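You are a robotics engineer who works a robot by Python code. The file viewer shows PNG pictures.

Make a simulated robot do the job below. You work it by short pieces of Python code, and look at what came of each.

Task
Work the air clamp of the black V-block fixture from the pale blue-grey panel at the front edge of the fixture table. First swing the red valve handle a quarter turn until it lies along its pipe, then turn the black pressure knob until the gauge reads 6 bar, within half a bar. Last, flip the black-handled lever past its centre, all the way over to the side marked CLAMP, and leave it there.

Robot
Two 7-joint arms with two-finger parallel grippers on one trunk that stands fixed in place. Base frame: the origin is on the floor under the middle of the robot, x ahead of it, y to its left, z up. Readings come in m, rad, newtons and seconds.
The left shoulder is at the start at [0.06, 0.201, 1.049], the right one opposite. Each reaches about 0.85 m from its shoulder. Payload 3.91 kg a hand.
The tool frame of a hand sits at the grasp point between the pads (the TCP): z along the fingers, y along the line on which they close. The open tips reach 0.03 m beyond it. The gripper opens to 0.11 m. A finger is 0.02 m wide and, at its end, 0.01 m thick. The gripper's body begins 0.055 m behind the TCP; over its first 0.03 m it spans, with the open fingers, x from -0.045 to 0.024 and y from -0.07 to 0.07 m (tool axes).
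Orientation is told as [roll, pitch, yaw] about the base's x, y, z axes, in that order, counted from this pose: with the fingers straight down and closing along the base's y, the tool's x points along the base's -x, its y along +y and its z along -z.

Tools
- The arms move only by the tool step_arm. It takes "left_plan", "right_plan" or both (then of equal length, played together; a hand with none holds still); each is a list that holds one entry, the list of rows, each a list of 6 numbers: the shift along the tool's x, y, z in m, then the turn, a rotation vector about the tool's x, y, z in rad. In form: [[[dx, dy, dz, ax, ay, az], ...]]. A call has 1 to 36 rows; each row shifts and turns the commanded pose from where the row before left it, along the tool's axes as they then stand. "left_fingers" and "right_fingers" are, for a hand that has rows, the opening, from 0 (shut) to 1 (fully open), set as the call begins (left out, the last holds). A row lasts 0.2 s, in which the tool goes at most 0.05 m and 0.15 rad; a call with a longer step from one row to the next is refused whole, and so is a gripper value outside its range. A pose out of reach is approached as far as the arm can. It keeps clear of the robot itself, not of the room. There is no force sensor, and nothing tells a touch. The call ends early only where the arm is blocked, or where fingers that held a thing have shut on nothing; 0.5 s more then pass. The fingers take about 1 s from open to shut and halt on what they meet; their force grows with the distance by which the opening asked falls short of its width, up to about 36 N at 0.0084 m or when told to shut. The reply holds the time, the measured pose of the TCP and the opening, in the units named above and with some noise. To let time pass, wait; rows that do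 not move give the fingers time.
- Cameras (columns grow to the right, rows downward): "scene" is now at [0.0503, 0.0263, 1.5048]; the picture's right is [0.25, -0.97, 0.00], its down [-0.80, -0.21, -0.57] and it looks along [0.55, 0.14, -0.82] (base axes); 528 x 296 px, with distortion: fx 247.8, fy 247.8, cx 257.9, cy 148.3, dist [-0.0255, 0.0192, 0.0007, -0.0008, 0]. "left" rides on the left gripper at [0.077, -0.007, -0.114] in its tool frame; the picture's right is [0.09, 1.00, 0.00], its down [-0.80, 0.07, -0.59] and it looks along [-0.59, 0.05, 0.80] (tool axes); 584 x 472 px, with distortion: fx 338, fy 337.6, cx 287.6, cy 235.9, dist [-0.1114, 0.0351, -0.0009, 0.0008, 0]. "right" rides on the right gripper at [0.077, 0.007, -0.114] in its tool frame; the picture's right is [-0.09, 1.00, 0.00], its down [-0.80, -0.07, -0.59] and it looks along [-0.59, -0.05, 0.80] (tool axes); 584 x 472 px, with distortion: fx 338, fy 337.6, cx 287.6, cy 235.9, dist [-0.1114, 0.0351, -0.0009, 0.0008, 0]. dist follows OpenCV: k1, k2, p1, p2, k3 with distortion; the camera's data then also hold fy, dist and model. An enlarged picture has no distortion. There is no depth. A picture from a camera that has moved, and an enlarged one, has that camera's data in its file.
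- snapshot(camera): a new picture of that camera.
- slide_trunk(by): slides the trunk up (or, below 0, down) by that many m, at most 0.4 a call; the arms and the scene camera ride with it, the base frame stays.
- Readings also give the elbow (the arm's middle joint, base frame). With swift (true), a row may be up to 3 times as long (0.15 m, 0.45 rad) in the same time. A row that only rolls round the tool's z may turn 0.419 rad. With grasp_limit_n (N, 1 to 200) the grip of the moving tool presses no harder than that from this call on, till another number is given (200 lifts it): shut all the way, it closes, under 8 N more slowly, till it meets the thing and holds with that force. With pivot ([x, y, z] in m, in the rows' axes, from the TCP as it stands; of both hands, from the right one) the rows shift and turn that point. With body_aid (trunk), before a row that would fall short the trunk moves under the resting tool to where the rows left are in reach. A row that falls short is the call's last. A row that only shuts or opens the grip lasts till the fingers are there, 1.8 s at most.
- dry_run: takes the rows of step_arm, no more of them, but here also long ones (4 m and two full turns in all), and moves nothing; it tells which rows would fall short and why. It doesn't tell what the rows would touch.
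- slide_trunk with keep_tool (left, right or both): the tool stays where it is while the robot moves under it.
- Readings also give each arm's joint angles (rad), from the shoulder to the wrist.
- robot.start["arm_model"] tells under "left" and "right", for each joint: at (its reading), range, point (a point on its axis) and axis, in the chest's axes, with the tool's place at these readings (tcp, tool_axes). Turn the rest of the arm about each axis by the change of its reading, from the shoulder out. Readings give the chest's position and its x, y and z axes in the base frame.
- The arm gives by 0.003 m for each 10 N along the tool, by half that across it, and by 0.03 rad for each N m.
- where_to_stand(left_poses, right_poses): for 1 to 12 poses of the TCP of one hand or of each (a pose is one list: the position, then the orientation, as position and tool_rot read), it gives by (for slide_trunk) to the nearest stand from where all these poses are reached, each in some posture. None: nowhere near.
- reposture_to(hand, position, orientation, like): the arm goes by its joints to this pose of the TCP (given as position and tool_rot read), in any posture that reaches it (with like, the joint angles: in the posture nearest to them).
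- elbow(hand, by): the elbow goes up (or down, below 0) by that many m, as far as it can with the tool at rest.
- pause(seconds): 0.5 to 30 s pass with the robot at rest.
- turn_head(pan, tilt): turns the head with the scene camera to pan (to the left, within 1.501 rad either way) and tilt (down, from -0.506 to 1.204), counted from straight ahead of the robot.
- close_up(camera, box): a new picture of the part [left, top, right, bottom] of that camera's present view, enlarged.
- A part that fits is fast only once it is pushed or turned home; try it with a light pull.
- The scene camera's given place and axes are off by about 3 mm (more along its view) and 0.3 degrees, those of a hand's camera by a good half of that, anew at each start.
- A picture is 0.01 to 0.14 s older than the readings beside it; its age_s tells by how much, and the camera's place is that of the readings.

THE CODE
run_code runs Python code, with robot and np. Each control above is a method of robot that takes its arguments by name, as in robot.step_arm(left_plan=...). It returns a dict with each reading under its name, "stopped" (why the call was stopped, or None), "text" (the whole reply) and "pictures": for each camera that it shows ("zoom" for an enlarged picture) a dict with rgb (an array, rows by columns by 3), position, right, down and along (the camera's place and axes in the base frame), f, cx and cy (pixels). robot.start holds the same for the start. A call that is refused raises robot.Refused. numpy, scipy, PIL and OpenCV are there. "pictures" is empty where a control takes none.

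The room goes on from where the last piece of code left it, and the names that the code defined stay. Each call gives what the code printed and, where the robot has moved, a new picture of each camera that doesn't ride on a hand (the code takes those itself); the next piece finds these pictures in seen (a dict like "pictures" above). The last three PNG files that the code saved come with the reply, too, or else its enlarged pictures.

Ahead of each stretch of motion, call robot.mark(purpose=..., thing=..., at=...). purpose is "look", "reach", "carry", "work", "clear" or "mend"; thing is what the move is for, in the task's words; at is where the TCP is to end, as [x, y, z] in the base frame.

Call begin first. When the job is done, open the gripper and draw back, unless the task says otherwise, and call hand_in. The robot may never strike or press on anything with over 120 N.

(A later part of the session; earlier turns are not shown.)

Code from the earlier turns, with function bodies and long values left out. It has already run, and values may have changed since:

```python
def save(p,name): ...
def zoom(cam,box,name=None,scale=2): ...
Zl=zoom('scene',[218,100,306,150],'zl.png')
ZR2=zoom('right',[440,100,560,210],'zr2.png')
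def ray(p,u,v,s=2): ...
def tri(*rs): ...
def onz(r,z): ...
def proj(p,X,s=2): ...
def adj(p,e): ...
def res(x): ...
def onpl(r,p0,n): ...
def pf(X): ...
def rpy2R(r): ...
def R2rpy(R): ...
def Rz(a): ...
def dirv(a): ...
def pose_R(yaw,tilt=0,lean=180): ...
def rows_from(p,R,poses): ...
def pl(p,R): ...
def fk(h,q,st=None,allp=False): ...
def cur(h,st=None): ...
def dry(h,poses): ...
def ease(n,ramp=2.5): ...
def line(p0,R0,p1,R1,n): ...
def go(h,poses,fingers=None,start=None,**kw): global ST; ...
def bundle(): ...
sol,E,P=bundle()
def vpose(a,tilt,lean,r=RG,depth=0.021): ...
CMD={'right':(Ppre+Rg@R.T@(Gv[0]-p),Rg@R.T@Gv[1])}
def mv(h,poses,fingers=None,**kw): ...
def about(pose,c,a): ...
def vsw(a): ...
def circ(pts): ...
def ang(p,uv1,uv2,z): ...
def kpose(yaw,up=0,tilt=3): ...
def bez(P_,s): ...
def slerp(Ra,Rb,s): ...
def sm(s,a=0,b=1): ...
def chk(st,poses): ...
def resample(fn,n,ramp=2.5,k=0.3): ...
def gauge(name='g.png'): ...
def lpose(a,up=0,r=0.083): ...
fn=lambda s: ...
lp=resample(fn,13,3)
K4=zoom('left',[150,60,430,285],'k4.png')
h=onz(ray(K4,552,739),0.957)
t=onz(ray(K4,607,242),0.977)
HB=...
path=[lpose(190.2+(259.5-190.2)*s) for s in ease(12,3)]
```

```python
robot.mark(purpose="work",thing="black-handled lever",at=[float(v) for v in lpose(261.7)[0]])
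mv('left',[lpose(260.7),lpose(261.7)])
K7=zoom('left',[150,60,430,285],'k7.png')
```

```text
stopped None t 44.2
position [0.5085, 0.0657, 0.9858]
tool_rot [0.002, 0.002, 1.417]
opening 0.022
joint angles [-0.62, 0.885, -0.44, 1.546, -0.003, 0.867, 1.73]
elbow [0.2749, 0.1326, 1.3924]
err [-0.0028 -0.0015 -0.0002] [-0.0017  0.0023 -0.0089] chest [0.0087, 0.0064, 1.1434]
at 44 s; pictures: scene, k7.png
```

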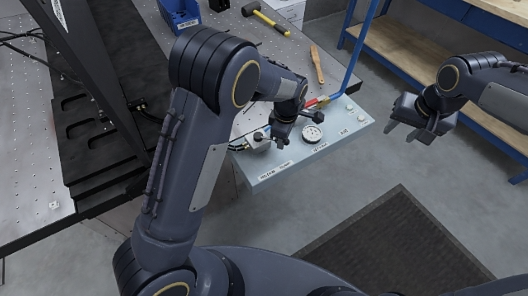

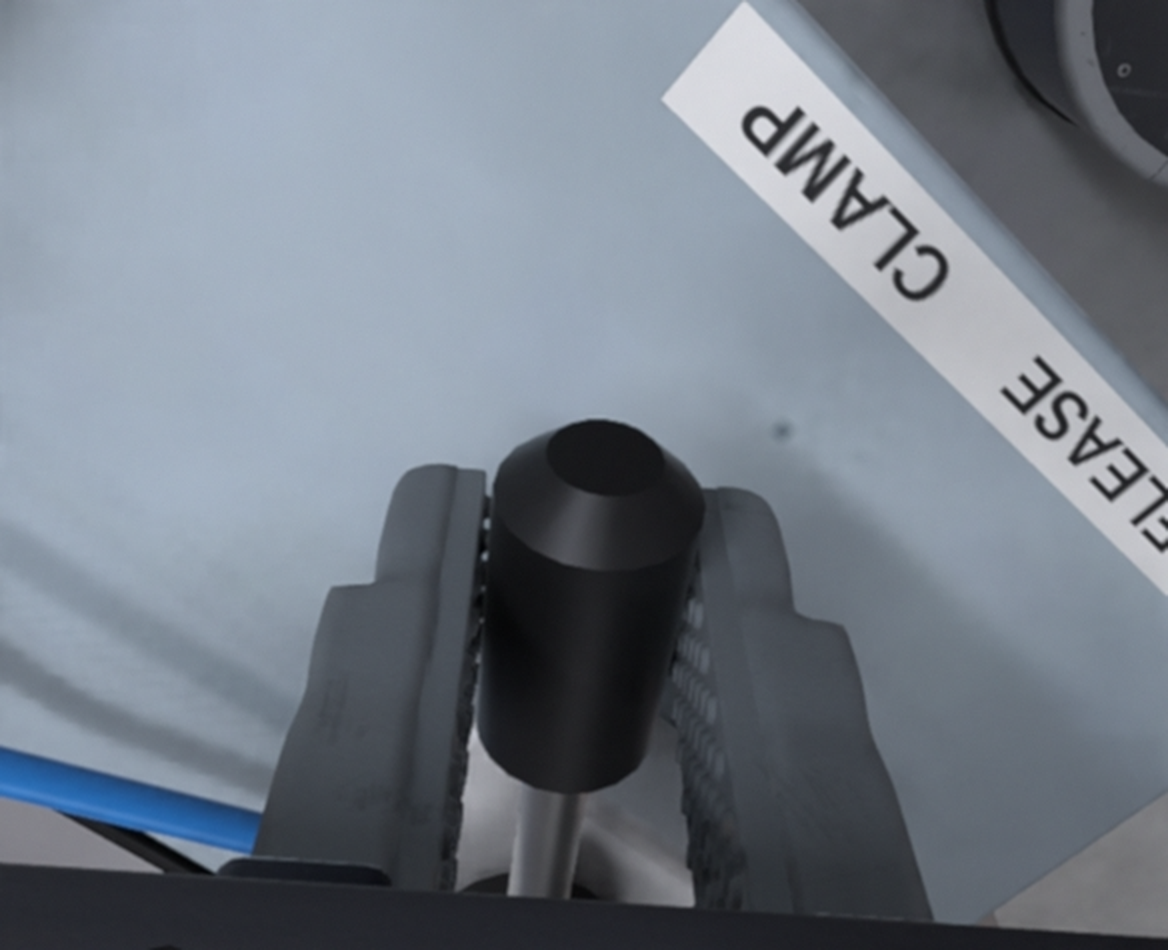

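```python
p0,R0_=CMD['left'];pE=np.array([0.44,0.12,1.16]);RE=pose_R(60)
lp=resample(lambda s:(bez([p0,p0+[0,0,0.06],p0+[0,0,0.13],pE],s),slerp(R0_,RE,sm(s,0.3,1))),8,2.5)
d=dry('left',lp);print(d)
if chk(CMD['left'],lp) and d.startswith('every'):
    robot.mark(purpose="clear",thing="black-handled lever",at=[float(v) for v in pE])
    mv('left',[CMD['left']],0.55)
    mv('left',lp)
print('gauge',gauge())
Zp=zoom('scene',[220,80,385,195],'zp.png',3)
K8=zoom('left',[100,40,430,285],'k8.png')
```

```text
every row is in reach
max step (np.float64(0.04066523669121015), np.float64(0.11025493987940797))
stopped None t 45.1
position [0.5114, 0.0666, 0.9857]
tool_rot [-0.006, 0.001, 1.428]
opening 0.0599
joint angles [-0.621, 0.885, -0.445, 1.548, -0.003, 0.859, 1.738]
elbow [0.2749, 0.1326, 1.3924]
err [ 0.0001 -0.0006 -0.0003] [-0.0018 -0.0058  0.0021] chest [0.0106, 0.0057, 1.1436]
stopped None t 47.2
position [0.4411, 0.1185, 1.1596]
tool_rot [0.0, -0.004, 1.05]
opening 0.0599
joint angles [-0.747, 0.396, -0.433, 1.649, -0.19, 1.244, 1.456]
elbow [0.1548, 0.227, 1.46]
err [ 0.0011 -0.0015 -0.0004] [ 0.0035 -0.002   0.0028] chest [0.0101, 0.0061, 1.1436]
gauge 6.182826059359609
at 47 s; pictures: scene, g.png, zp.png, k8.png
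```

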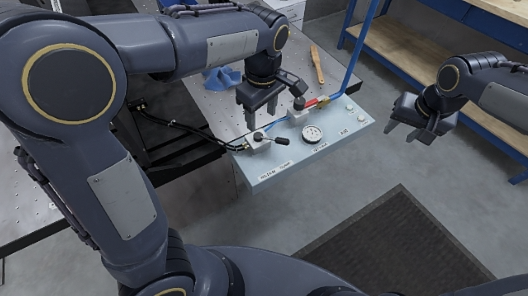

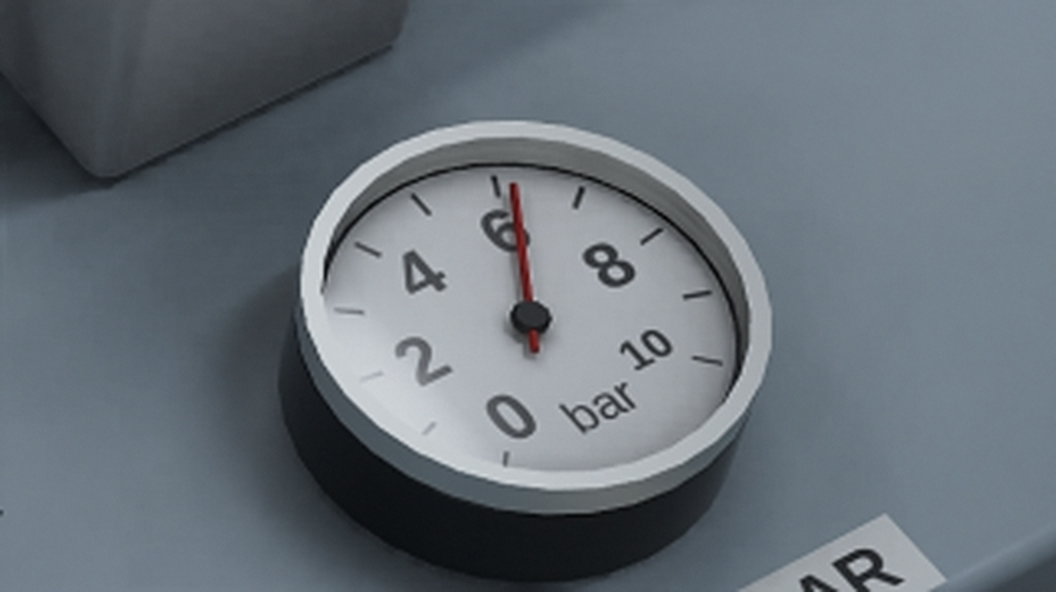

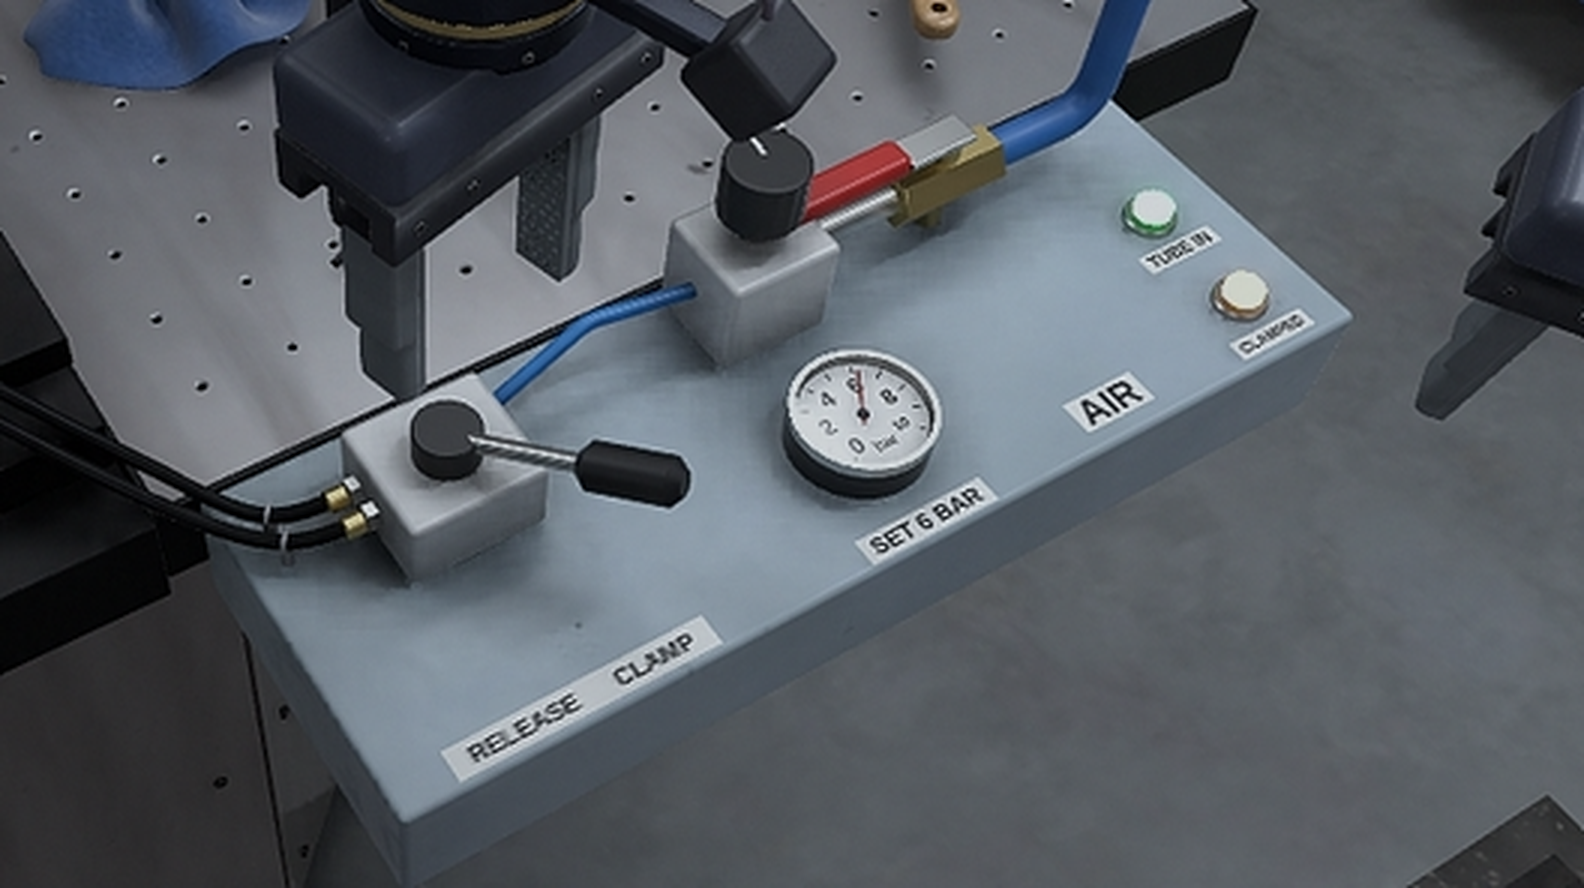

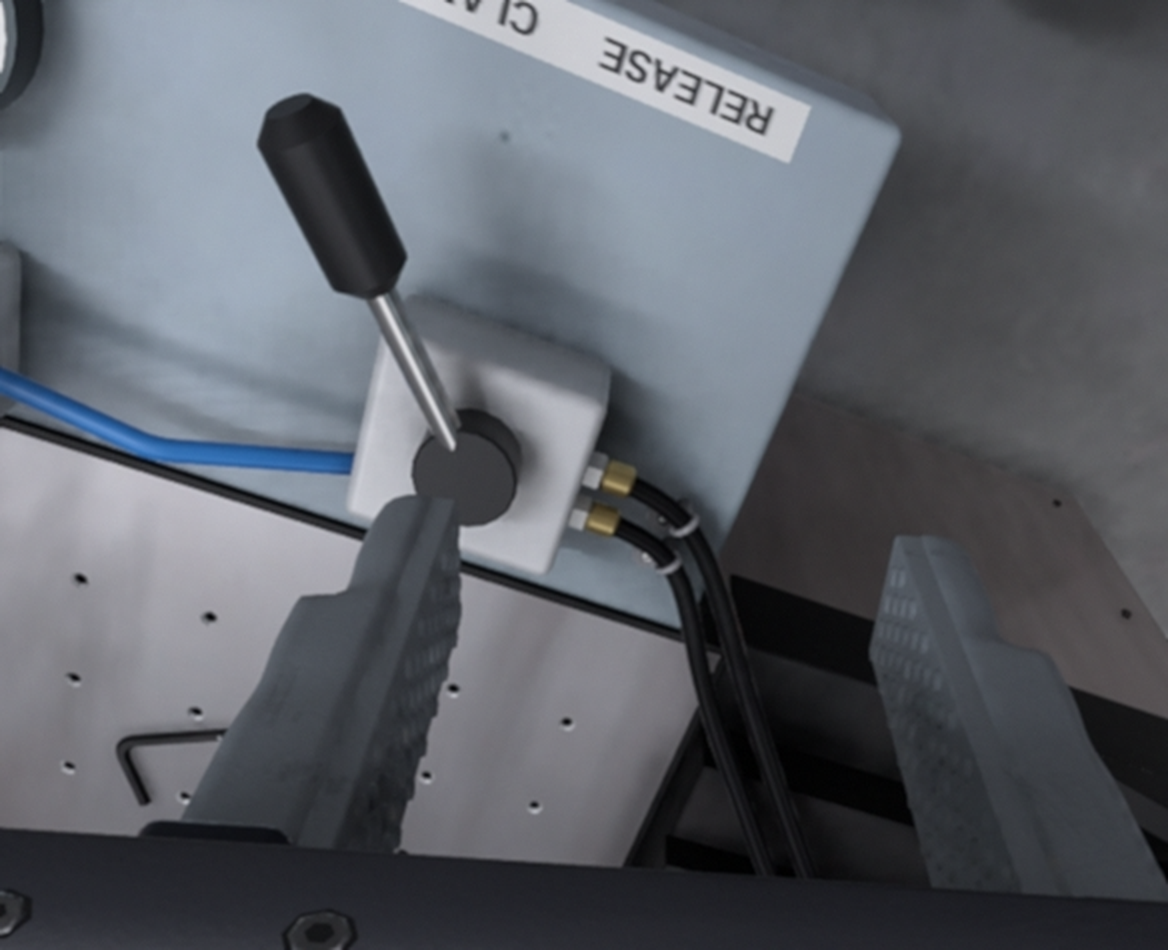

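Request:
hand_in()

```text
Handed in.
```

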